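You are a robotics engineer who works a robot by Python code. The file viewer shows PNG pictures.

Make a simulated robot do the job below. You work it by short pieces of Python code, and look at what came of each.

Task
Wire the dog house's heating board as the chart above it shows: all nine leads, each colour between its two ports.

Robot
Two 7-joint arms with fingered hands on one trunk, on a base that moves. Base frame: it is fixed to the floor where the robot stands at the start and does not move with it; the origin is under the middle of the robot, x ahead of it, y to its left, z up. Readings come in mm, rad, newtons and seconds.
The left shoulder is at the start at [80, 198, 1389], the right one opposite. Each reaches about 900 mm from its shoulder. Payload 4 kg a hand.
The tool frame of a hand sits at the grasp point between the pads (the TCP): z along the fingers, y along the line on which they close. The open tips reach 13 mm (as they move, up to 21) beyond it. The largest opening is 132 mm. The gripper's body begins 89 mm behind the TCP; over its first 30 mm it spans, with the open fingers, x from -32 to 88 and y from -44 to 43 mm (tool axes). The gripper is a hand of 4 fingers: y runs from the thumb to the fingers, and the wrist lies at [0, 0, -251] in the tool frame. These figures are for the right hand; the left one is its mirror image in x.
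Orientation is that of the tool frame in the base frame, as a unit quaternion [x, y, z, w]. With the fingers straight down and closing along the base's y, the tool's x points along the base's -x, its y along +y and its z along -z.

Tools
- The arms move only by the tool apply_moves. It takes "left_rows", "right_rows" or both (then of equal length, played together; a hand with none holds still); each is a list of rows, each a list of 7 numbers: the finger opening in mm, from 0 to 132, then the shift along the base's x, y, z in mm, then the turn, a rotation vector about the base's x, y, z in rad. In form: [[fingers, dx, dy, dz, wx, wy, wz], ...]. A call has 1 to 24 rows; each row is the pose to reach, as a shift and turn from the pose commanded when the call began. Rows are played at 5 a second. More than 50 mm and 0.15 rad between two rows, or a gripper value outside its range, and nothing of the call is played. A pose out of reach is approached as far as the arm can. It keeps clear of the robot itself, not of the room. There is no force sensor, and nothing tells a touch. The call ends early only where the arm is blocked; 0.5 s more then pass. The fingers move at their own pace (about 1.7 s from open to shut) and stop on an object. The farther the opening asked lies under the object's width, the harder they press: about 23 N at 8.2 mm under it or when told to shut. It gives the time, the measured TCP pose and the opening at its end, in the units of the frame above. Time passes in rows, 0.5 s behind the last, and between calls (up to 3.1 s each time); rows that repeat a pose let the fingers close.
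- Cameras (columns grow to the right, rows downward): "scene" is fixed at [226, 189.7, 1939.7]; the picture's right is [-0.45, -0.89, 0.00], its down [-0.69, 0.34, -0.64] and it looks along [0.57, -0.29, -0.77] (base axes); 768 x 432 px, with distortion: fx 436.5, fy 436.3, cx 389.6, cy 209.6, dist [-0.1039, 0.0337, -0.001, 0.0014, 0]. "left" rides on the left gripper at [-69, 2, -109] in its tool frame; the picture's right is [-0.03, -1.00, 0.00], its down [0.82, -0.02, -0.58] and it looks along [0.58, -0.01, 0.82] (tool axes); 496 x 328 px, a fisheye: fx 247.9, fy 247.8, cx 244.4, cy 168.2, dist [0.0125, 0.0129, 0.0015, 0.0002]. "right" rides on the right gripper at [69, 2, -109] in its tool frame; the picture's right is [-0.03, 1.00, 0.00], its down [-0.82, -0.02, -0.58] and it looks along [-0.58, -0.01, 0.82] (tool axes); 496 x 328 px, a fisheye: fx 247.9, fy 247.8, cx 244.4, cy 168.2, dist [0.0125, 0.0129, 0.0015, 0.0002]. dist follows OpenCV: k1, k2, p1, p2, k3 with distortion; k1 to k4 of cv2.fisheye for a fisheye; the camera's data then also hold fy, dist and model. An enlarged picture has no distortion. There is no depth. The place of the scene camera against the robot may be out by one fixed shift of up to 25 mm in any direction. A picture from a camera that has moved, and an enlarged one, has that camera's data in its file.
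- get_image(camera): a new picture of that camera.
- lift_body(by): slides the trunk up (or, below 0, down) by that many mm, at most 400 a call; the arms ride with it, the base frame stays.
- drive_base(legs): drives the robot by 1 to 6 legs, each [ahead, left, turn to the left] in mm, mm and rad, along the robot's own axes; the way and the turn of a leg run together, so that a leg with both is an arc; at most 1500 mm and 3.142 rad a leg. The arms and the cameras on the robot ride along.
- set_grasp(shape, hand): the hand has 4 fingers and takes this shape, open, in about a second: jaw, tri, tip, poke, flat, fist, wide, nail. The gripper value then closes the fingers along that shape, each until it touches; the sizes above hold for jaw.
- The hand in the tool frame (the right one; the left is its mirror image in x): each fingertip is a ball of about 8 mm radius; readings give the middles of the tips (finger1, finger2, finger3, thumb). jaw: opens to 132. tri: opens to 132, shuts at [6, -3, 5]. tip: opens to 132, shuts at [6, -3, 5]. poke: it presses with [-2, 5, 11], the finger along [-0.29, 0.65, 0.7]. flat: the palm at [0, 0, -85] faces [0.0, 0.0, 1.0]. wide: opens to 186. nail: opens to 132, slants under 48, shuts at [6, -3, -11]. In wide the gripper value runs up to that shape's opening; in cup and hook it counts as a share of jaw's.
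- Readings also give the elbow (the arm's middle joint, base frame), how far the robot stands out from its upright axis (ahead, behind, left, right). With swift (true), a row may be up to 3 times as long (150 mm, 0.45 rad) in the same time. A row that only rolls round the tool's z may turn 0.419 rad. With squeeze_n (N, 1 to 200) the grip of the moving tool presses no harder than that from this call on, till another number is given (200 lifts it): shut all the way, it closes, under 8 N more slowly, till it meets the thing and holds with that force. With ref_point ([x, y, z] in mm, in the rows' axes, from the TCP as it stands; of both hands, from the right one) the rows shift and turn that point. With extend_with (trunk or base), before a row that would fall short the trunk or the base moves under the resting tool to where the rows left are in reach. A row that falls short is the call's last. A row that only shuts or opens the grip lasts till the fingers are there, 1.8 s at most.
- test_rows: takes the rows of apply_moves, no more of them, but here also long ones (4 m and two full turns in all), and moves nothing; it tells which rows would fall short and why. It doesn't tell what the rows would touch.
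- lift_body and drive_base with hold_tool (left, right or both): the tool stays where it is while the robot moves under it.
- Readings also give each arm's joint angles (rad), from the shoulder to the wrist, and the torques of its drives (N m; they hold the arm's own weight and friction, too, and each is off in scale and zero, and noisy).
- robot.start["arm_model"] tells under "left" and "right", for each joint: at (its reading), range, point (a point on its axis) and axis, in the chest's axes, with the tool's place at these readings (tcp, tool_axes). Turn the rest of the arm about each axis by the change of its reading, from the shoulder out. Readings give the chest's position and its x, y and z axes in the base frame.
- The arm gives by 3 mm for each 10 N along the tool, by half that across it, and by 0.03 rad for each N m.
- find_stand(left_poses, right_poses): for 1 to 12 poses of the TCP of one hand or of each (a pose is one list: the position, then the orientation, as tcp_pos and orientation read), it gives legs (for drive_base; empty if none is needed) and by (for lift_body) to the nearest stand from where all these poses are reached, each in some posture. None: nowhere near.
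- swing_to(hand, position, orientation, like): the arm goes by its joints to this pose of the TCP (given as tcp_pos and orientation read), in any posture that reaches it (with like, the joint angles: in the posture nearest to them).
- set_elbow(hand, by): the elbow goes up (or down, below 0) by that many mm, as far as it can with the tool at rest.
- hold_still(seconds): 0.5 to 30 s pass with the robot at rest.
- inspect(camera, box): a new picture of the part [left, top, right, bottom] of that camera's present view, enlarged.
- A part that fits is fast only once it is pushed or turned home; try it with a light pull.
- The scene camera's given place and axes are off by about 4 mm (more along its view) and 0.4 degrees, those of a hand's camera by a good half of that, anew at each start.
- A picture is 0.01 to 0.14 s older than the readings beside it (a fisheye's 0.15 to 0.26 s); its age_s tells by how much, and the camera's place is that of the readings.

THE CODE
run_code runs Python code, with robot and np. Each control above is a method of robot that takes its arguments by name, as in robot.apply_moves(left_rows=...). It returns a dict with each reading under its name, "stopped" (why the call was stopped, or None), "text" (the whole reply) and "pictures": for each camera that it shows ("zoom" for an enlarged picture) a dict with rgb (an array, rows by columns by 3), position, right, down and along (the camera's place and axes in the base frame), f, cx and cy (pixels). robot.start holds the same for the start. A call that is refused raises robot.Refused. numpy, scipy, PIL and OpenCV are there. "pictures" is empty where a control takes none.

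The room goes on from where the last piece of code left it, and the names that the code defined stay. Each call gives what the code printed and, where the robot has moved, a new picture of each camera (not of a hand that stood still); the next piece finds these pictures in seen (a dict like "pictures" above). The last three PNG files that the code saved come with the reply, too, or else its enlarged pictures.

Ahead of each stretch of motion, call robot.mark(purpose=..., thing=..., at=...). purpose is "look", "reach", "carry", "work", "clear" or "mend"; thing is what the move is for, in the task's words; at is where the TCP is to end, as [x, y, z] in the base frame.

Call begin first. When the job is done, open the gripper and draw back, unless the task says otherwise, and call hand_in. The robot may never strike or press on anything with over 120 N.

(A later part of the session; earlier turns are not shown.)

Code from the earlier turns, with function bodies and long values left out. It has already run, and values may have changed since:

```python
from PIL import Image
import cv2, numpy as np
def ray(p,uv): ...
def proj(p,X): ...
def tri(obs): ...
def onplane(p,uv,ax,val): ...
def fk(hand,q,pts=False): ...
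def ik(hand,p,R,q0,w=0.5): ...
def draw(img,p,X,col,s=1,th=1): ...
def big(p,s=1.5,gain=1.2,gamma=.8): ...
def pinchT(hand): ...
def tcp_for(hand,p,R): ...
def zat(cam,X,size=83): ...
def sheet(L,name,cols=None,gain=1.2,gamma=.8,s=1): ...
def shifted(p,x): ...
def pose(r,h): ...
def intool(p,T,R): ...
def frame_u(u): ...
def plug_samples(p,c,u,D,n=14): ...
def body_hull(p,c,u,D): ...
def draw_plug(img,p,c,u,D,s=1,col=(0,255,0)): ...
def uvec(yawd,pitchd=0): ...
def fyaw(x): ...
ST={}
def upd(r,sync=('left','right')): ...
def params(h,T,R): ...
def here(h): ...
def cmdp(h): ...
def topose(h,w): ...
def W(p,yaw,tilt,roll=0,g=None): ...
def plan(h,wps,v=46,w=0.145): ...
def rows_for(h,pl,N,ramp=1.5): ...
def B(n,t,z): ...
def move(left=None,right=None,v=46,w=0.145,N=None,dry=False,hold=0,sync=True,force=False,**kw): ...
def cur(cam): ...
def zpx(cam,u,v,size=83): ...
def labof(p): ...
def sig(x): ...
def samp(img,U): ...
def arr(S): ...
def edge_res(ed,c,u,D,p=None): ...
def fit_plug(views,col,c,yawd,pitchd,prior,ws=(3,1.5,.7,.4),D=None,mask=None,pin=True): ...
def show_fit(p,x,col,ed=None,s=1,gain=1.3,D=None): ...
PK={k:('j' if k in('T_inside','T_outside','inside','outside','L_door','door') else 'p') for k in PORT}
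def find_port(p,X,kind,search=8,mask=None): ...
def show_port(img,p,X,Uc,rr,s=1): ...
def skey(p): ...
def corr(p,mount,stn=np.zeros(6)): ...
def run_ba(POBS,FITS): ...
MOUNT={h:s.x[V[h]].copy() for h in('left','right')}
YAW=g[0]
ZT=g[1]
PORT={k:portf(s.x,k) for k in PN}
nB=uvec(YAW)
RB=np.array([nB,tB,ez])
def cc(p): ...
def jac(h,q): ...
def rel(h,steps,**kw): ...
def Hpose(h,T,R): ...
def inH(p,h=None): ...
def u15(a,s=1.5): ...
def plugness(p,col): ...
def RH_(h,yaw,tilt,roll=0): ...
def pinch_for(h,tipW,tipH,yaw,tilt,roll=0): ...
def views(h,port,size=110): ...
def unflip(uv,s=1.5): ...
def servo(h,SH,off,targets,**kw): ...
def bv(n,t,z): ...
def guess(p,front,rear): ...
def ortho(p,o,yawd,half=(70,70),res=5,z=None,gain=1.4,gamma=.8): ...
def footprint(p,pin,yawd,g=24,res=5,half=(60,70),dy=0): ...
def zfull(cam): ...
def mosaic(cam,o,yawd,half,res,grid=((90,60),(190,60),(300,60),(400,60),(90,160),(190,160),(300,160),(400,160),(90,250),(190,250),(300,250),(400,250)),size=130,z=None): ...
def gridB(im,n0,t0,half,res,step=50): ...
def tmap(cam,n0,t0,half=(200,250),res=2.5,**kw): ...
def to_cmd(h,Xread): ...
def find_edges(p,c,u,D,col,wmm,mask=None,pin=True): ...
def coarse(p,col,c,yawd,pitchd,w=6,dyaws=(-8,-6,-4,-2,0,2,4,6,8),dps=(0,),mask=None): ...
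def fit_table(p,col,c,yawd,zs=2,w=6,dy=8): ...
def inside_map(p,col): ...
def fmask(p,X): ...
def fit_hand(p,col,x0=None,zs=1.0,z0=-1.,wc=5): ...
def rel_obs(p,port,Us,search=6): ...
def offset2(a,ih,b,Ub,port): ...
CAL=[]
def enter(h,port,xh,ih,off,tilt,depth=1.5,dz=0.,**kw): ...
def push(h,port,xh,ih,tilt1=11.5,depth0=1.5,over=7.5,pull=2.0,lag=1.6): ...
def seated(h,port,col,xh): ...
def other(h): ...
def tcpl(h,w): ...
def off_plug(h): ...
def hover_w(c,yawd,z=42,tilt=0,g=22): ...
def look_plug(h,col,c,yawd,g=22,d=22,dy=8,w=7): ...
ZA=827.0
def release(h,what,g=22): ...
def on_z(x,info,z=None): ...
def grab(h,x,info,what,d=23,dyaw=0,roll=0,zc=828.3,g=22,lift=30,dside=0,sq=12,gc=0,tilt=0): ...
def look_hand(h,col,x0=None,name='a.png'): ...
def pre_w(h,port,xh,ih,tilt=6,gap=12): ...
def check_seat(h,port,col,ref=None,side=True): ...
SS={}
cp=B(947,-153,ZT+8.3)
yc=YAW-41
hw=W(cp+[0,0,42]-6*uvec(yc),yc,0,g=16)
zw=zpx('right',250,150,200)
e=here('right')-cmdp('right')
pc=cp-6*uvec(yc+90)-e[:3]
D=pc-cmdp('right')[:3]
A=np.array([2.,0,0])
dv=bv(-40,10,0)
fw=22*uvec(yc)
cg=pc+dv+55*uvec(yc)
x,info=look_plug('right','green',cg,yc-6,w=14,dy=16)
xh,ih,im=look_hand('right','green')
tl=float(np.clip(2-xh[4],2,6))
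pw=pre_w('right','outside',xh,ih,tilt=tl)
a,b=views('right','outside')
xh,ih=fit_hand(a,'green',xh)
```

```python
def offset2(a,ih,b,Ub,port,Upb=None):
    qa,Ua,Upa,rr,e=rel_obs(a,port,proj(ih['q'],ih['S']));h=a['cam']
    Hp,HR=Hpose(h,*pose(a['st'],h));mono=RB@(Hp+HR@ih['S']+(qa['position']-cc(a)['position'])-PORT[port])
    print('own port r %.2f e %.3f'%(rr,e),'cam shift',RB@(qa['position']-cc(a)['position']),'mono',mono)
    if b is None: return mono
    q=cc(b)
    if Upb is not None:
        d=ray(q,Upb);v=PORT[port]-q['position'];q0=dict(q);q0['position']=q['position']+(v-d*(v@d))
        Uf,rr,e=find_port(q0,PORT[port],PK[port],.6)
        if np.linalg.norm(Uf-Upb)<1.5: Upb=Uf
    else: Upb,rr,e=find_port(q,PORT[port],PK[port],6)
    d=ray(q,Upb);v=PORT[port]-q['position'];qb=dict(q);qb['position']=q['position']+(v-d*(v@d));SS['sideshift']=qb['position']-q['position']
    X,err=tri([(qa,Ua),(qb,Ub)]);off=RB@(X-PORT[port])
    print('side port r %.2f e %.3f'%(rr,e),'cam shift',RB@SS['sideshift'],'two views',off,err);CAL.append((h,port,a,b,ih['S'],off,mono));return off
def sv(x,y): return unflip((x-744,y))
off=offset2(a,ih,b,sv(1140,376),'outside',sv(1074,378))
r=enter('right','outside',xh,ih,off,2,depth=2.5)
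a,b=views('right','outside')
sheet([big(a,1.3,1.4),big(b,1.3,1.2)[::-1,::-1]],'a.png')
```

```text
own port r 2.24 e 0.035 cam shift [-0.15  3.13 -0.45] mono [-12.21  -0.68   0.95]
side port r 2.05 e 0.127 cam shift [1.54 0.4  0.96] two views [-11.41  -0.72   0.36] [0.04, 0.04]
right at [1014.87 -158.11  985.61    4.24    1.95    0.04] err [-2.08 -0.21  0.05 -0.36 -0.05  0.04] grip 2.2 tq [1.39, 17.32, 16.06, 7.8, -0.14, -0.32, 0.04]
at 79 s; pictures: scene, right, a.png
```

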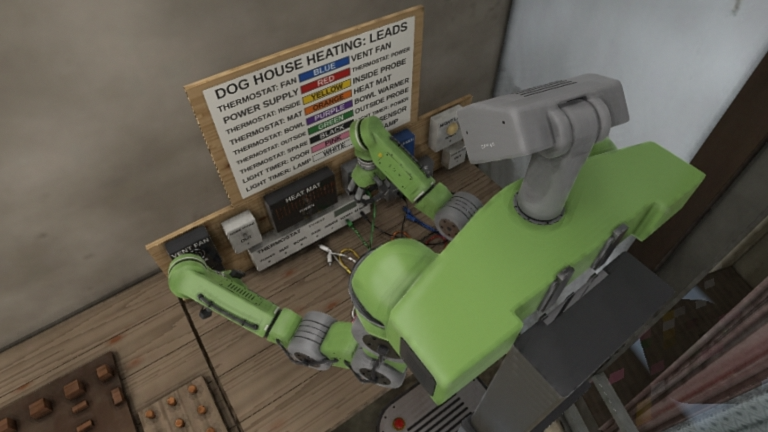

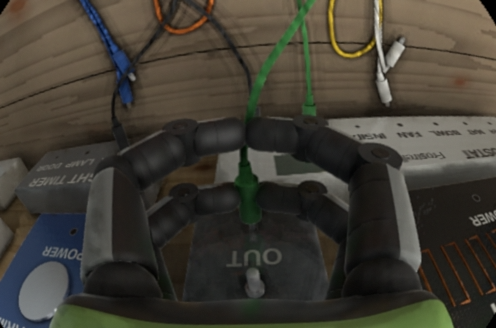

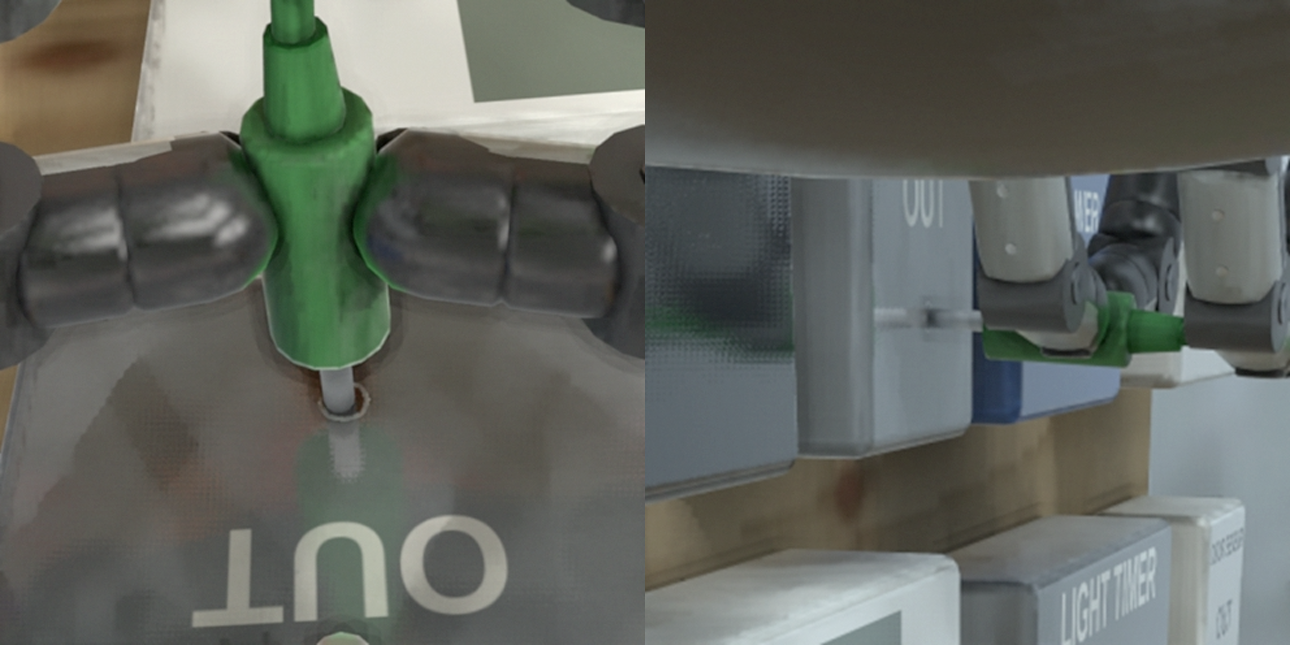

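```python
r=rel('right',[(0,bv(0,.9,0)),(0,bv(2,.9,0))])
a,b=views('right','outside')
sheet([big(a,1.3,1.4),big(b,1.3,1.2)[::-1,::-1]],'a.png')
```

```text
right at [1017.17 -157.11  986.21    4.24    1.95    0.04] err [-1.62 -0.41  0.65 -0.36 -0.05  0.04] grip 2.2 tq [0.85, 19.6, 15.83, 7.8, -0.13, -0.47, 0.04]
at 79 s; pictures: scene, a.png
```

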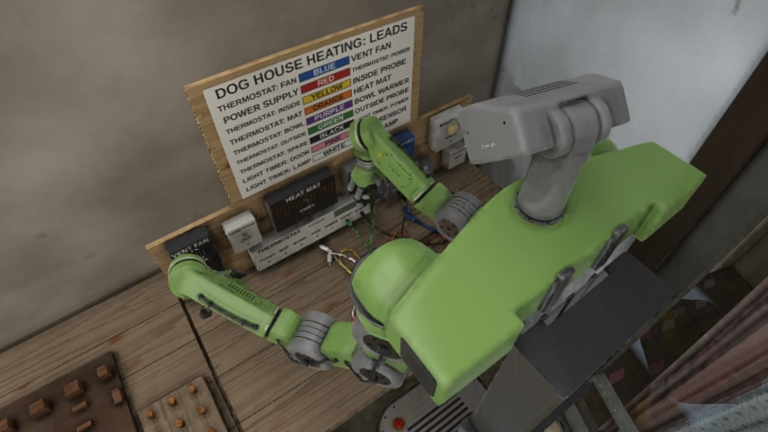

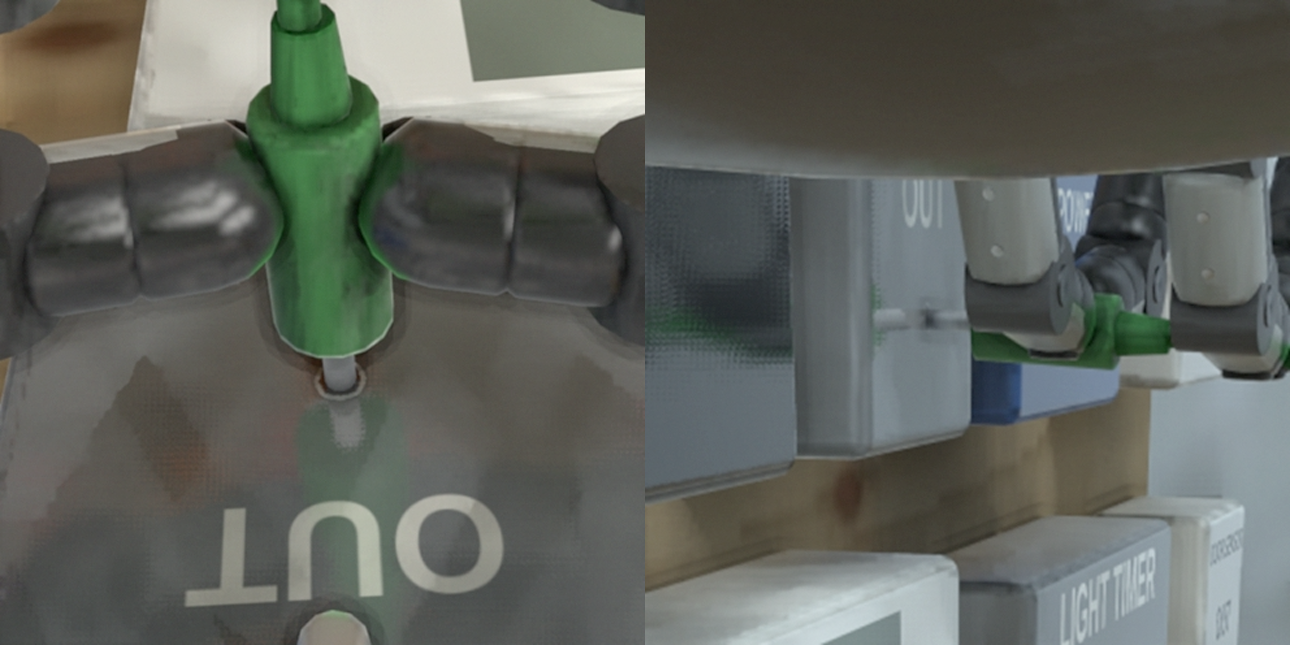

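```python
r=push('right','outside',xh,ih,tilt1=3.5,depth0=4.5)
a,b=check_seat('right','outside','green')
Image.fromarray(tmap('right',870,-330,(170,290),2.4,grid=((60,60),(130,60),(200,60),(280,60),(350,60),(420,60)),size=110)).save('b.png')
```

```text
right at [1026.71 -156.95  986.53    4.47    3.67   -0.03] err [ 2.2  -1.16 -0.2  -0.13  0.17 -0.03] grip 2.3 tq [0.73, 15.81, 14.6, 6.55, -0.03, 0.32, 0.02]
at 82 s; pictures: scene, right, a.png, b.png
```

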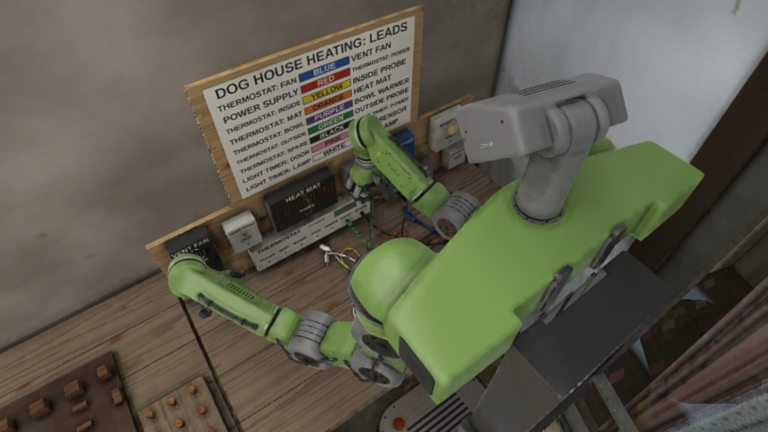

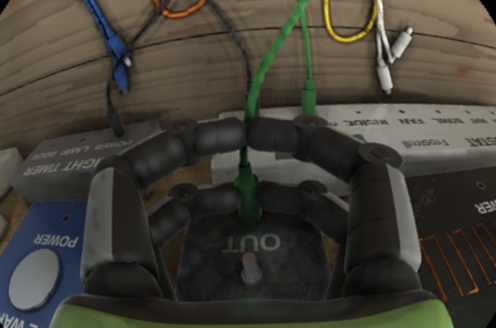

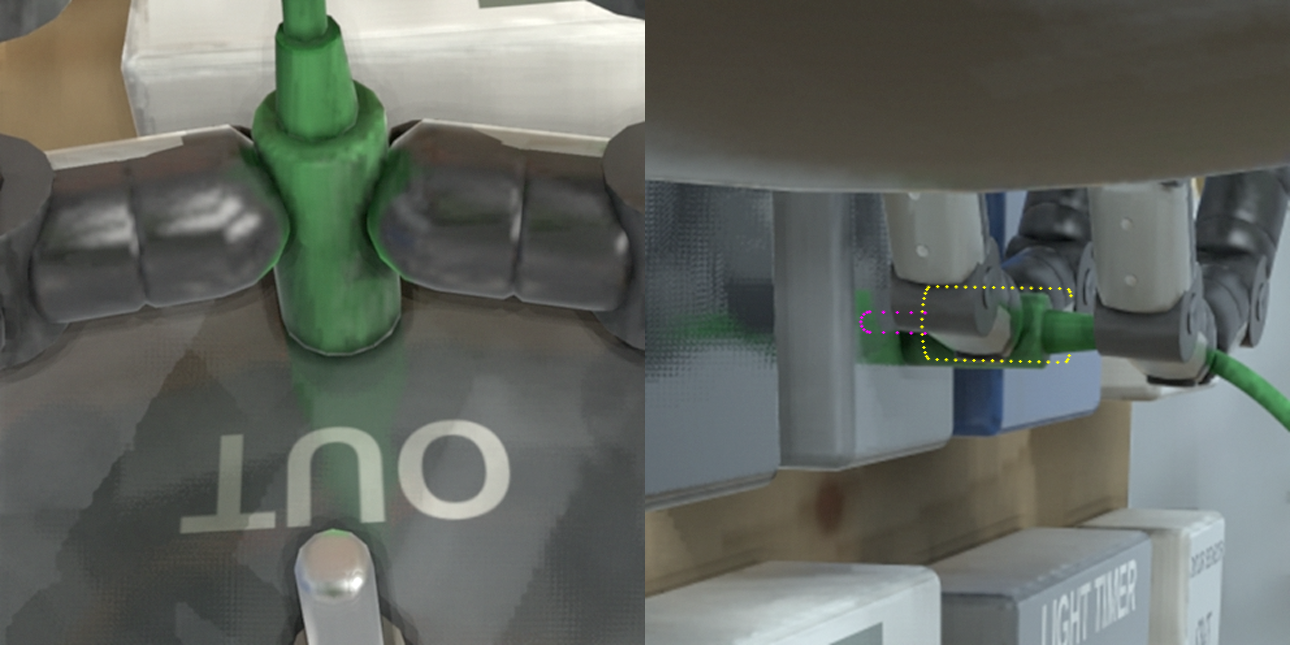

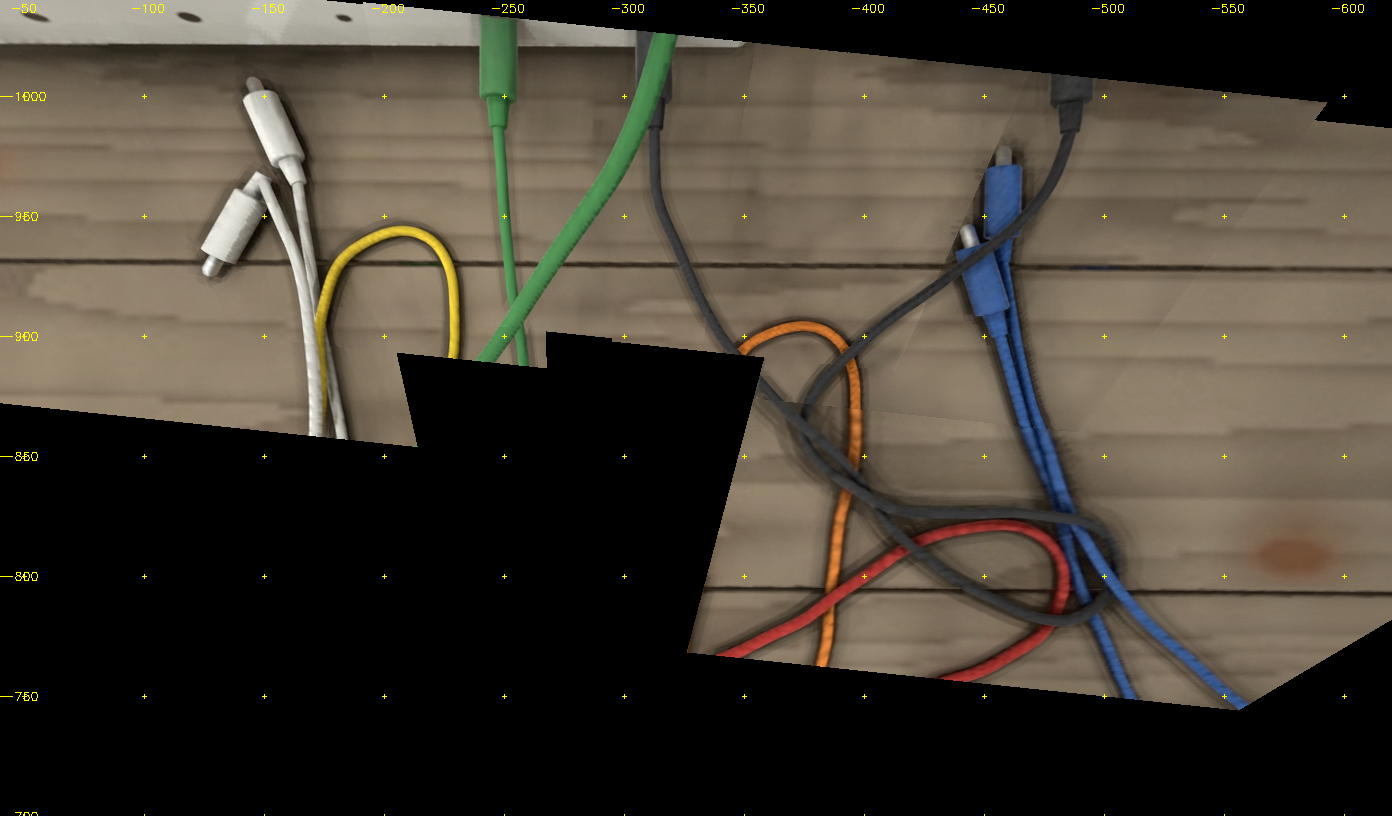

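```python
r=release('right','green lead plug in OUTSIDE PROBE')
cr=np.array([693.8,-81.1,ZA]);hw=hover_w(cr,134.2,z=60)
robot.mark(purpose='reach',thing='red lead plug',at=tcpl('left',hw))
r=upd(robot.set_grasp(shape='nail',hand='left'),())
c0=cmdp('right')
mv=dict(right=[W(c0[:3]+bv(-14,0,22),c0[3],5),W(B(935,-385,1012),35,8),W(B(897,-450,960),87,18)],left=[W(B(800,0,950),240,12,g=80),W(B(700,-150,930),165,2,g=30),hw])
_=move(**mv,dry=True)
```

```text
right at [1026.18 -156.97  985.53    4.47    3.33    0.1 ] err [-0.31 -1.49 -1.21 -0.13 -0.17  0.1 ] grip 22.7 tq [0.93, 17.57, 15.72, 7.72, -0.02, -0.07, 0.02]
21 left hand would fall short: row 10, 11, 12, 13, 14, 15, 16, 17, 18, 19, 20, 21 (row 10: the arm would meet the robot's body; short by 20.0 mm and 0.14 rad; another posture of the arm reaches the last pose; with extend_with the robot looks for a place from which the rows are in reach)
left fingertips at the last pose, as now bent (base frame): [[792.0, -76.0, 874.0], [767.0, -50.0, 874.0], [661.0, -153.0, 874.0], [686.0, -179.0, 874.0]]
right fingertips at the last pose, as now bent (base frame): [[935.0, -338.0, 949.0], [936.0, -304.0, 960.0], [974.0, -306.0, 960.0], [972.0, -341.0, 949.0]]
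at 84 s; pictures: scene, right
```

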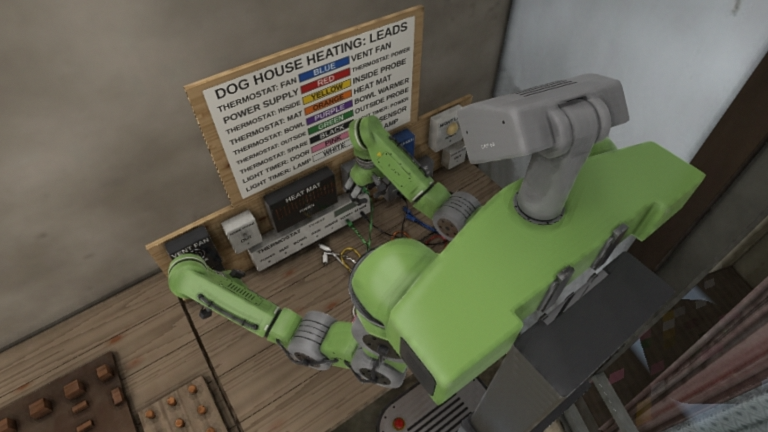

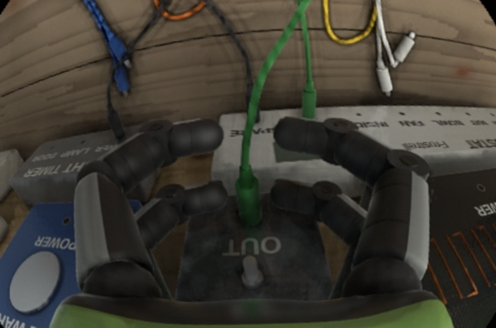

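```python
def dry(**kw):
    J={h:x for h,x in kw.items()};pl={h:plan(h,x) for h,x in J.items()};n=min(24,int(np.ceil(max(p[2][-1] for p in pl.values())+1.35)))
    t=robot.test_rows(**{h+'_rows':rows_for(h,pl[h],n)[0] for h in J});print(n,t['text'].split('\n')[0][:330])
def qpath(h,wps,n=8):
    pl=plan(h,wps);rows,D=rows_for(h,pl,n,.5);q=np.array(ST[h+'_joint angles']);Rc=np.array(ST['chest axes']);c=np.array(ST['chest position'])
    for d in D:
        T,R=topose(h,d[:6]);q,e=ik(h,Rc@(T-c),Rc@R,q,.5);P=fk(h,q,True)[2];print(np.round(RB@d[:3]),np.round(d[3:5]),q,round(e),'j3',np.round(RB@(Rc.T@P[2]+c)),'elbow',np.round(RB@(Rc.T@P[3]+c)))
print(ST['chest position'],RB@ST['chest position'],ST['left_joint angles'],RB@ST['left_elbow'],RB@ST['right_elbow'])
qpath('left',mv['left'])
dry(left=mv['left']);dry(right=mv['right'])
dry(left=[W(B(800,0,950),291,12)]);dry(left=[W(B(700,-100,900),291,0)]);dry(left=[W(B(880,60,930),200,0)]);dry(left=[W(B(850,0,900),200,0),hw])
```

```text
[428.6, -182.9, 1321.3] [ 394.73 -247.67 1321.3 ] [0.586, 0.127, 0.756, 1.059, 2.314, 2.854, -1.464] [ 619.37   43.18 1075.6 ] [ 675.23 -391.2  1115.9 ]
[857.  58. 946.] [272.  19.] [ 0.48 -0.13  1.22  0.8   2.18  2.84 -1.76] 0 j3 [ 454.  -60. 1155.] elbow [ 601.   15. 1108.]
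[821.  23. 949.] [253.  15.] [ 0.37 -0.37  1.49  0.75  2.09  2.81 -1.99] 0 j3 [ 417.  -72. 1165.] elbow [ 573.  -13. 1123.]
[789. -13. 950.] [233.  11.] [ 0.23 -0.61  1.64  0.84  2.06  2.74 -2.17] 0 j3 [ 380.  -71. 1183.] elbow [ 539.  -36. 1127.]
[756. -51. 947.] [213.   8.] [ 0.07 -0.8   1.64  1.07  2.01  2.73 -2.36] 0 j3 [ 353.  -57. 1205.] elbow [ 501.  -49. 1118.]
[726. -91. 942.] [194.   5.] [-0.12 -0.96  1.61  1.26  2.06  2.64 -2.46] 0 j3 [ 338.  -33. 1225.] elbow [ 467.  -49. 1113.]
[ 705. -131.  934.] [174.   3.] [-0.32 -1.02  1.56  1.36  2.12  2.55 -2.53] 0 j3 [ 339.   -4. 1233.] elbow [ 450.  -42. 1108.]
[ 696. -173.  920.] [154.   1.] [-0.5  -0.98  1.5   1.36  2.19  2.45 -2.62] 0 j3 [ 352.   18. 1228.] elbow [ 452.  -38. 1100.]
[ 690. -213.  888.] [134.  -0.] [-0.66 -0.89  1.41  1.31  2.3   2.3  -2.7 ] 0 j3 [ 371.   30. 1216.] elbow [ 461.  -40. 1087.]
21 left hand would fall short: row 10, 11, 12, 13, 14, 15, 16, 17, 18, 19, 20, 21 (row 10: the arm would meet the robot's body; short by 20.0 mm and 0.14 rad; another posture of the arm reaches the last pose; with extend_with the robot looks for a place from which the rows are in reach)
13 every row is in reach
5 every row is in reach
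8 every row is in reach
13 every row is in reach
21 every row is in reach
at 84 s; pictures: scene
```

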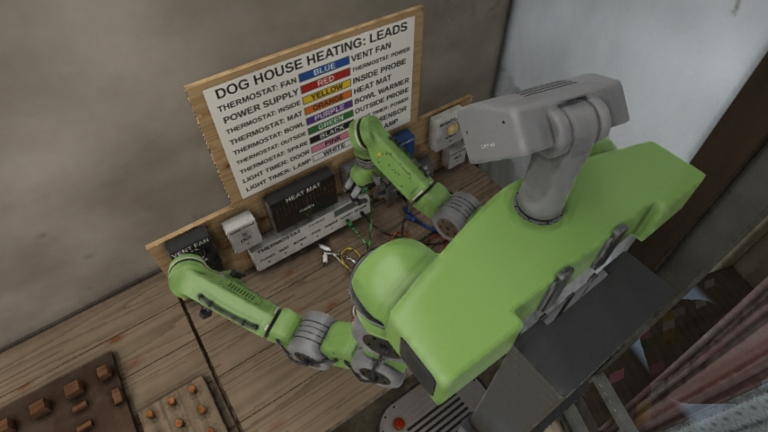

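```python
mv['left']=[W(B(850,0,905),215,3,g=60),W(B(745,-130,897),160,0,g=22),hw]
r=move(**mv,sync=False)
x,info=look_plug('left','red',cr,134.2,w=12)
cur('right');b=zat('right',PORT['outside']-15*nB,83)
Image.fromarray(tmap('left',720,-150,(190,260),2.4,size=140)).save('b.png')
sheet([big(b,1.2)[::-1,::-1],big(zat('right',PORT['T_power']+[0,0,0],50),1.2)[::-1,::-1]],'c.png')
```

```text
left n 21 at [ 714.18 -100.73  888.66  133.74   -0.13    0.32] err [-0.53  1.87  0.47 -0.46 -0.13  0.32] grip 21.5
right n 21 at [ 955.75 -305.    959.74   86.98   17.66    0.06] err [-0.59 -0.81 -0.26 -0.02 -0.34  0.06] grip 22.8
red fit [695.85 -83.54 827.45 132.53  -0.28] rms 0.34 n 61 score 0.44 sd [0.25 0.25 0.44]
at 89 s; pictures: scene, right, left, a.png, b.png, c.png
```

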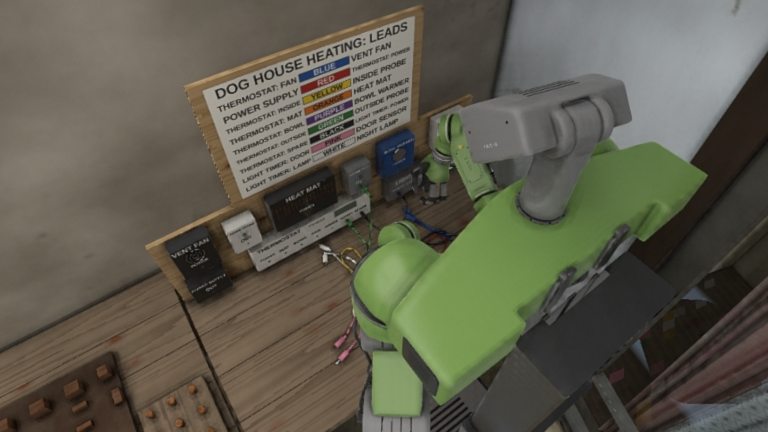

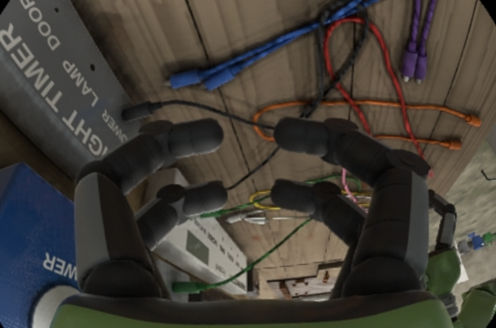

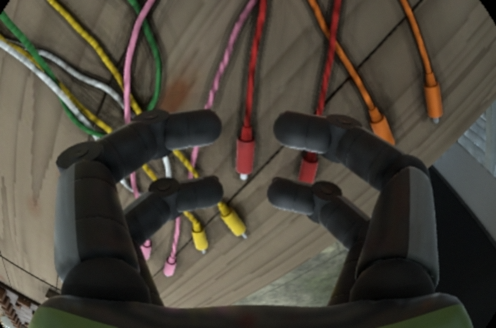

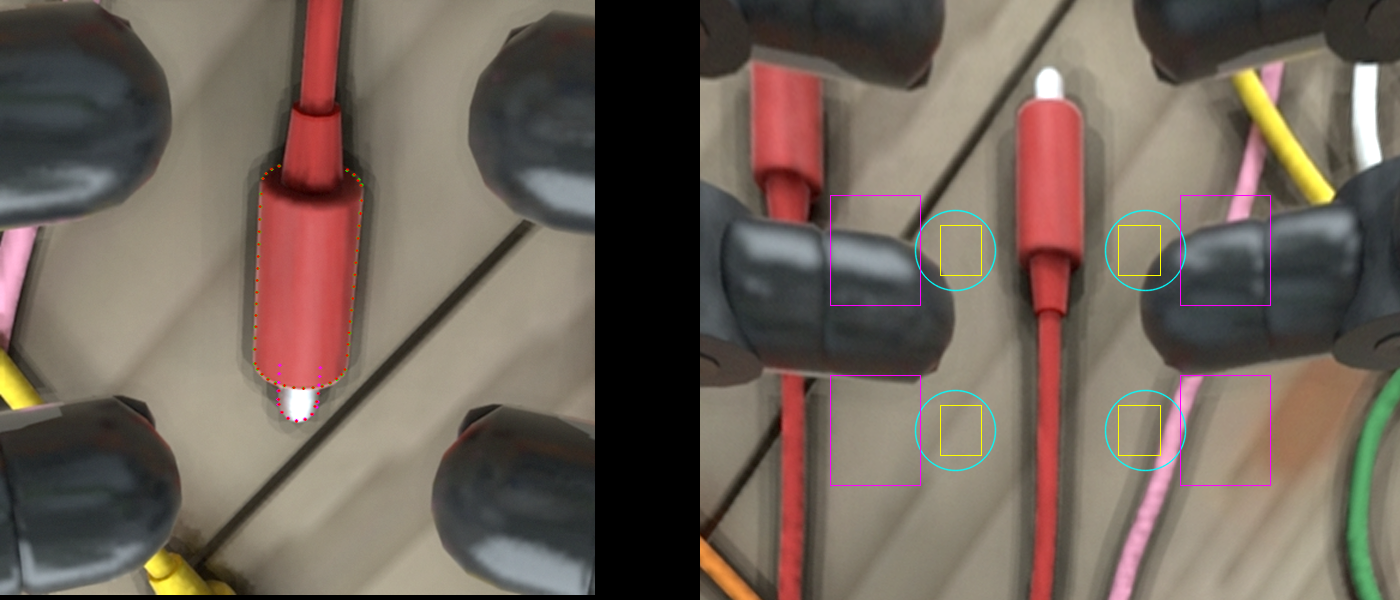

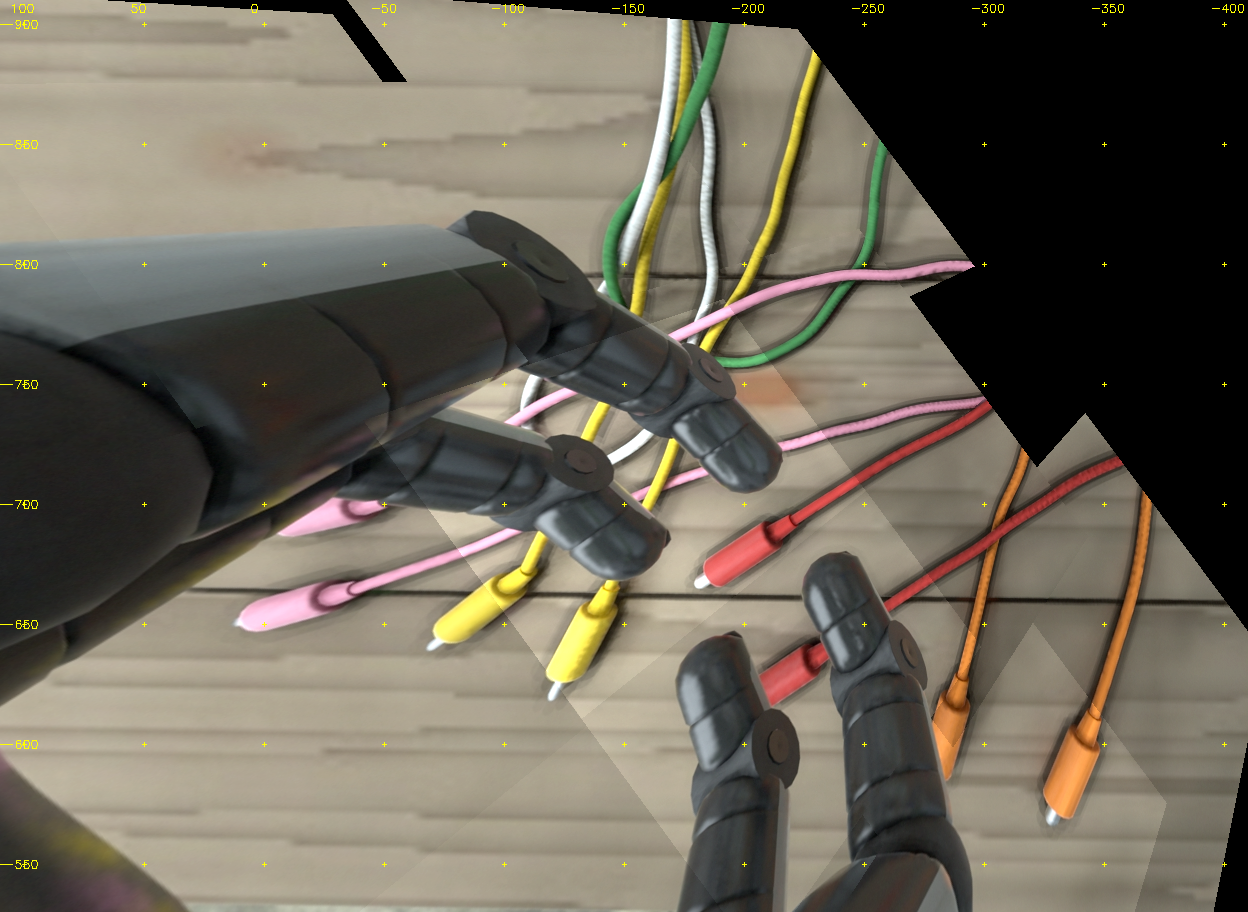

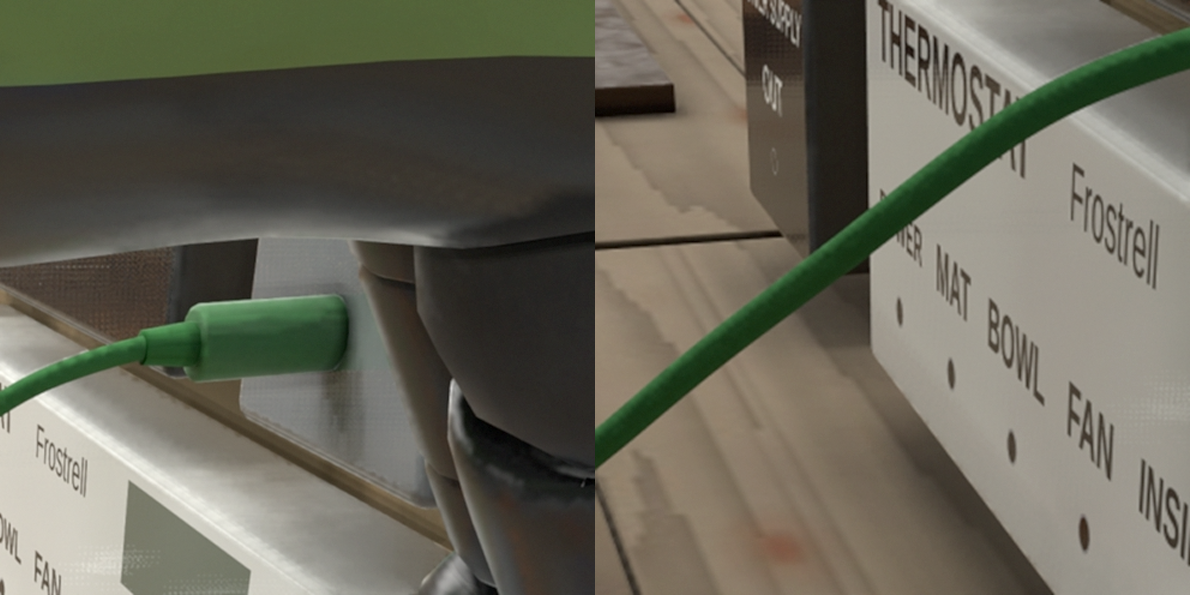

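```python
z1=zpx('right',335,55,110);z2=zpx('right',410,50,110)
sheet([big(z1,1.5,1.6)[::-1,::-1],big(z2,1.5,1.6)[::-1,::-1]],'a.png')
q=info['q'];qh=intool(q,*Hpose('left',*pose(ST,'left')));print(onplane(qh,u15([(181,492),(432,505)],1.2),0,0),onplane(qh,u15([(171,115),(469,122)],1.2),0,-36),ST['left_fingertips'])
```

```text
[[ -0.   -10.73  -4.41]
 [  0.    12.34  -3.47]] [[-36.   -11.25  -8.56]
 [-36.    12.63  -8.9 ]] [[-18.5, 18.7, -10.9], [17.8, 18.9, -11.2], [18.4, -18.9, -10.1], [-18.0, -18.4, -11.0]]
at 89 s; pictures: a.png
```

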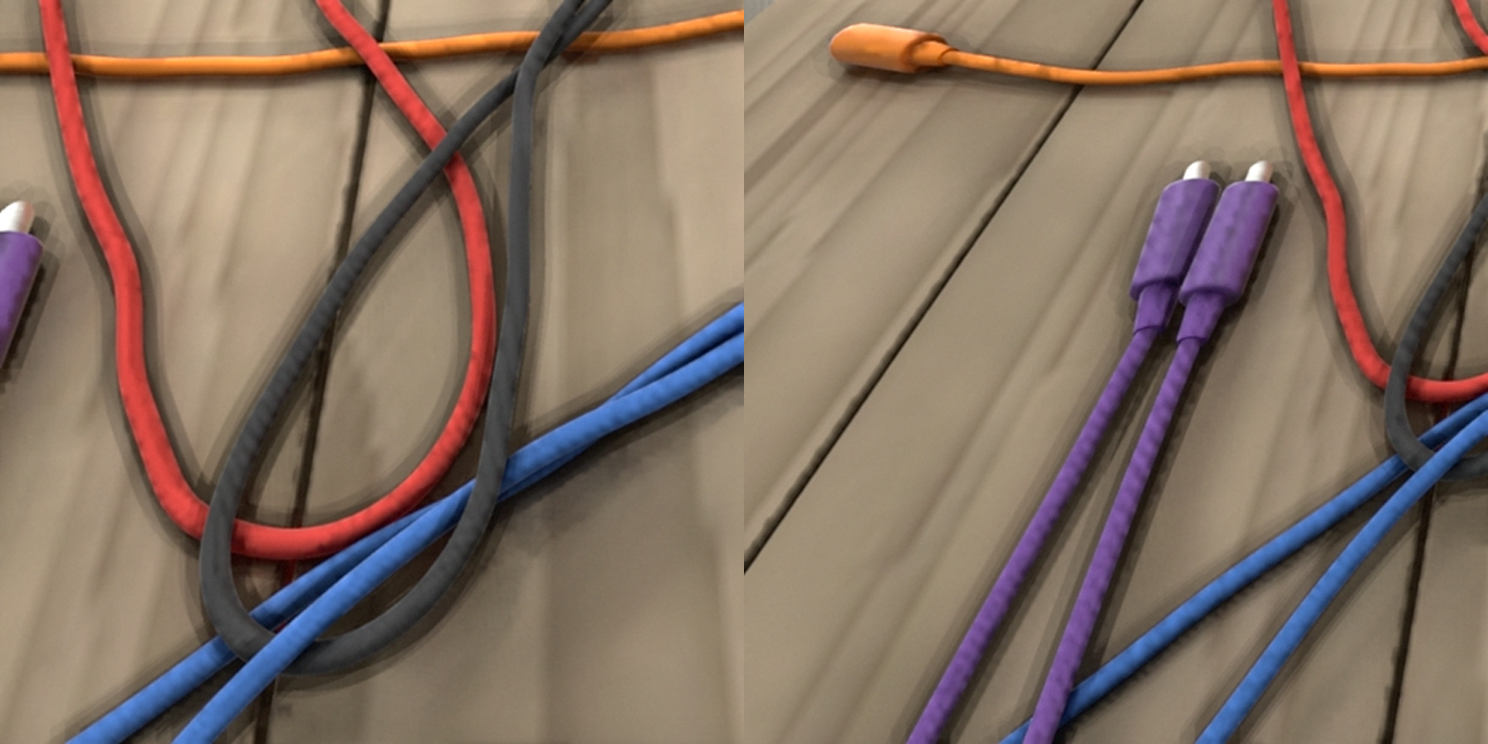

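```python
zl=zpx('left',247,215,250);zr=zpx('right',247,215,250)
print(zl['f'],zl['cx'],zl['cy'],zr['f'],zr['cx'],zr['cy'])
sheet([big(zl,1.9,1.8),big(zr,1.9,2.2)],'a.png')
print(ST['left_fingertips'],ST['right_fingertips'])
```

```text
385.5 241.5 157.3 385.5 241.5 157.3
[[-18.5, 18.7, -10.9], [17.8, 18.9, -11.2], [18.4, -18.9, -10.1], [-18.0, -18.4, -11.0]] [[18.2, 19.1, -10.9], [-17.5, 19.0, -10.9], [-17.1, -18.0, -11.3], [19.4, -19.1, -11.3]]
at 89 s; pictures: a.png
```

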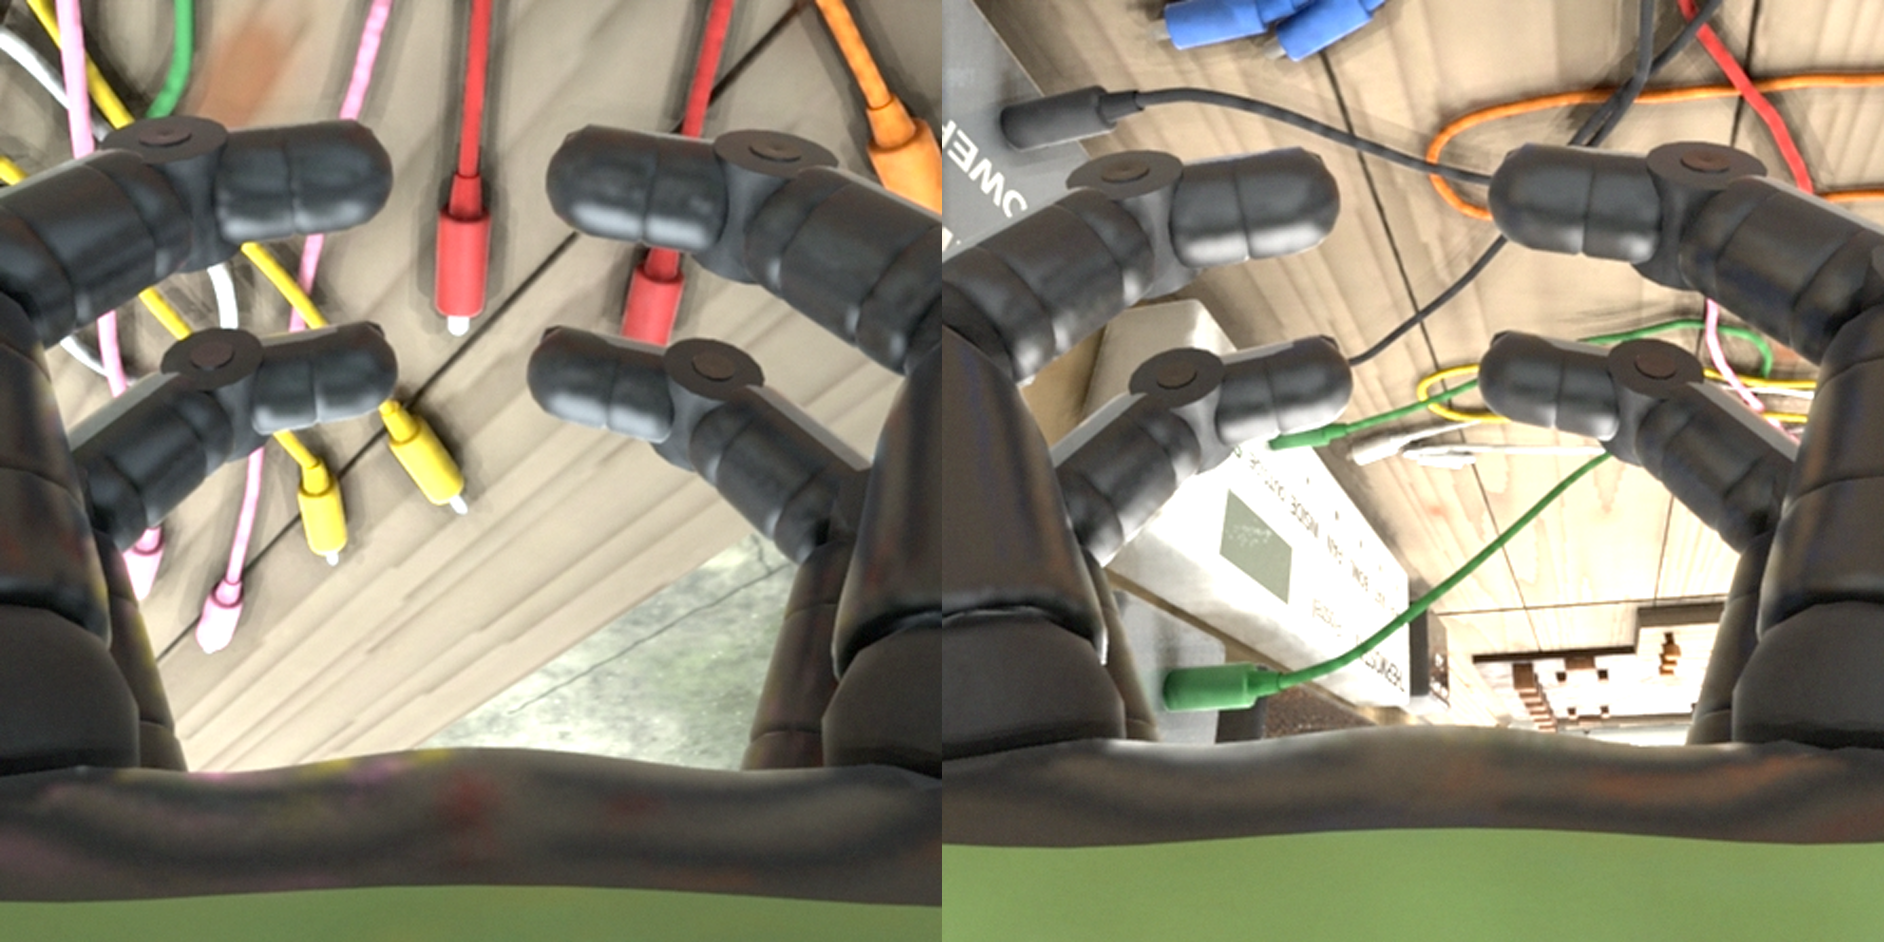

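```python
MOUNT['left'][0]-=.7;MOUNT['left'][1]=2.8
cur('left');a=zat('left',cr-12*uvec(133),100);x,info=fit_table(a,'red',x[:3],x[3])
r=grab('left',x,info,'red lead plug',g=20,d=23,lift=46)
xh,ih,im=look_hand('left','red');sheet([im],'b.png');print(ST['left_fingertips'],ST['left_joint angles'])
```

```text
red fit [694.27 -80.99 829.32 132.58  -0.05] rms 0.33 n 61 score 0.47 sd [0.25 0.24 0.44]
left at [708.69 -97.67 876.09 133.08  -0.35   0.22] err [-0.48  0.98  1.79  0.03 -0.35  0.22] grip 1.0 tq [-1.01, 3.24, 10.44, 5.61, -0.13, 0.23, 0.05]
red in hand [22.39 -1.64 -1.19  0.33  0.18] sd [0.49 0.05 0.4  0.32 0.81] rms 0.32 n 37 b [ 0.   -1.77 -1.26] S [29.19 -1.6  -1.16]
[[-17.2, 6.9, -11.4], [17.9, 11.8, -12.3], [16.9, -11.9, -11.9], [-17.5, -7.2, -10.1]] [-0.644, -0.848, 1.248, 1.443, 2.288, 2.327, -2.754]
at 93 s; pictures: scene, left, b.png
```

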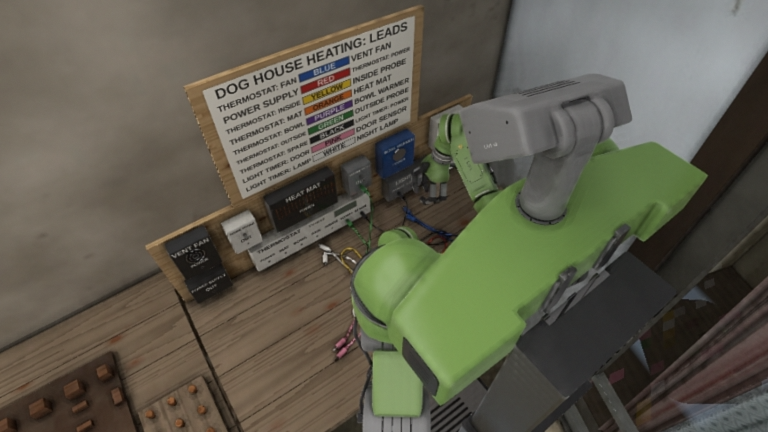

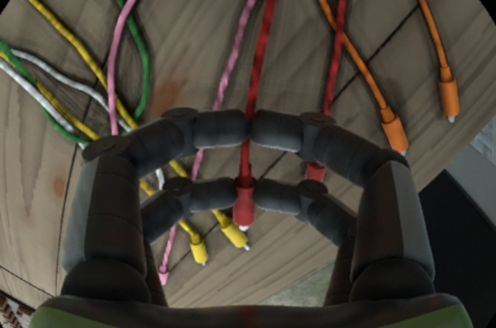

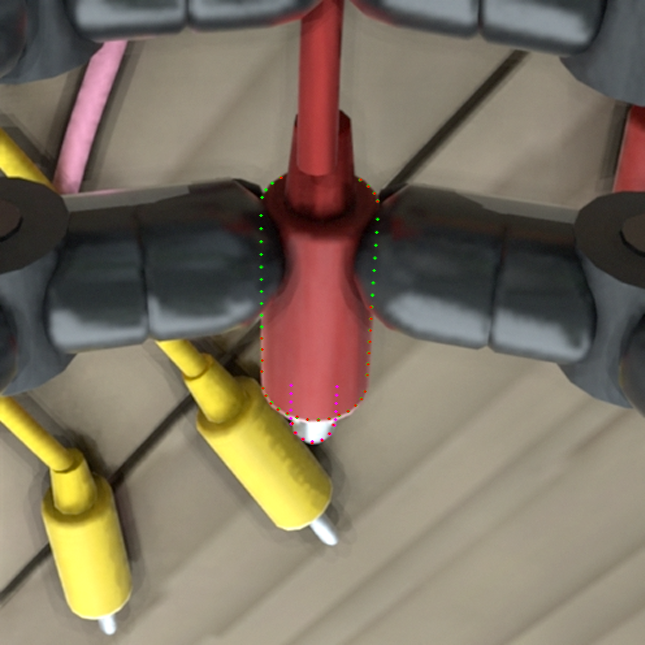

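```python
pw=pre_w('left','supply',xh,ih);print(pw)
robot.mark(purpose='carry',thing='red lead plug to POWER SUPPLY',at=tcpl('left',pw))
r=move(left=[W(B(760,-130,902),185,0),W(B(835,0,915),275,2)],sync=False)
r=move(left=[W(B(905,130,900),335,4),W(pw[:3]+bv(-18,-2,4),pw[3],6),(pw,None)],sync=False)
a,b=views('left','supply');xh,ih=fit_hand(a,'red',xh)
sheet([show_fit(ih['q'],xh,'red',ih['eds'][0],1.5,1.4),big(b,1.5,1.8)[::-1,::-1]],'a.png')
```

```text
[927.12 340.89 863.97 368.66   6.     0.  ]
left n 19 at [824.64 132.32 917.35 274.94   1.78  -0.08] err [-0.09  1.74  2.35 -0.06 -0.22 -0.08] grip 1.0
left n 14 at [926.29 341.46 863.12 368.28   6.     0.26] err [-0.83  0.57 -0.85 -0.38 -0.    0.26] grip 0.9
red in hand [21.9   0.13  0.1   0.42  0.53] sd [0.51 0.05 0.38 0.37 1.01] rms 0.29 n 29 b [ 0.   -0.03 -0.11] S [28.7   0.18  0.16]
at 101 s; pictures: scene, left, a.png
```

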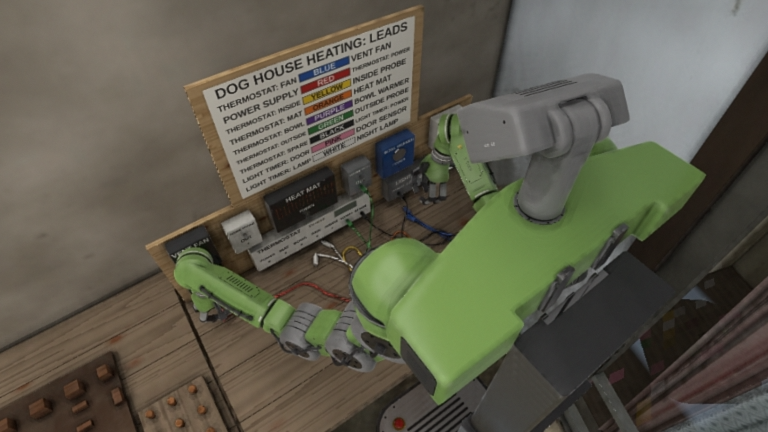

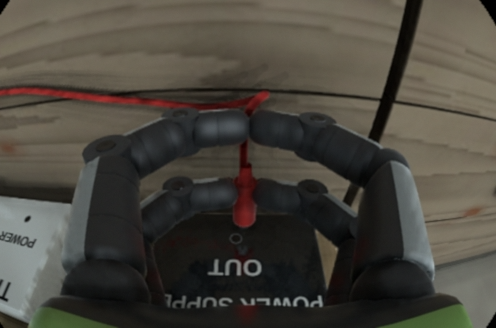

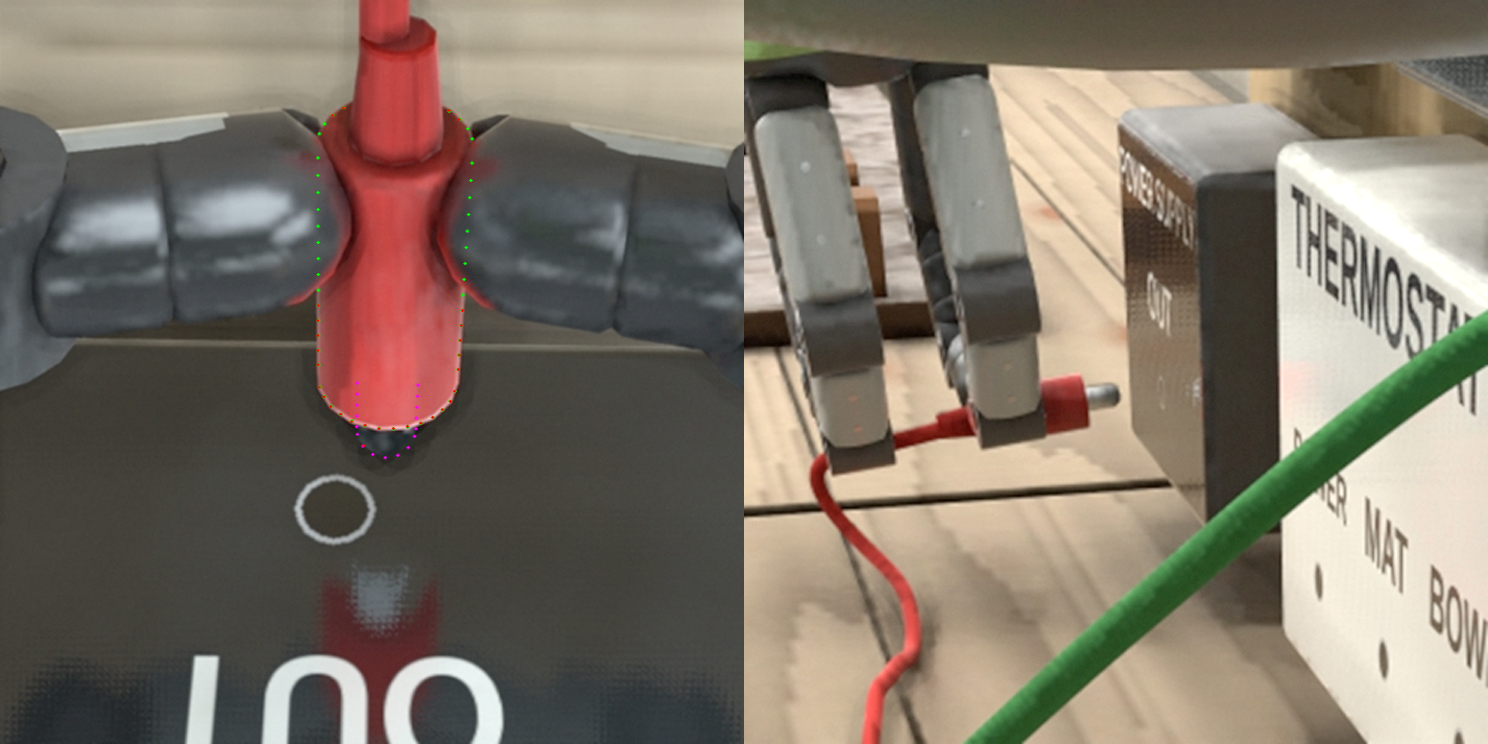

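```python
crop=big(b,6,2.2)[::-1,::-1][4*360:4*430,4*(1070-744):4*(1210-744)]
off=offset2(a,ih,b,sv(1108,395.5),'supply',sv(1162,392))
assert np.linalg.norm(off-CAL[-1][-1])<4
r=enter('left','supply',xh,ih,off,5.5,depth=1.5)
a,b=views('left','supply')
sheet([big(a,1.3,1.6),big(b,1.3,1.8)[::-1,::-1],np.ascontiguousarray(crop)],'a.png')
```

```text
own port r 3.24 e 0.019 cam shift [-0.92  2.53 -1.54] mono [-14.28   4.8    0.36]
side port r 2.65 e 0.266 cam shift [-4.39  1.31  2.22] two views [-12.64   4.82  -1.07] [0.23, 0.23]
left at [940.2  339.94 866.25 368.51   5.42   0.29] err [-1.6   1.56  0.96 -0.07 -0.08  0.29] grip 0.9 tq [-1.37, 17.8, 12.82, 6.23, 0.4, -0.3, 0.11]
at 102 s; pictures: scene, left, a.png
```

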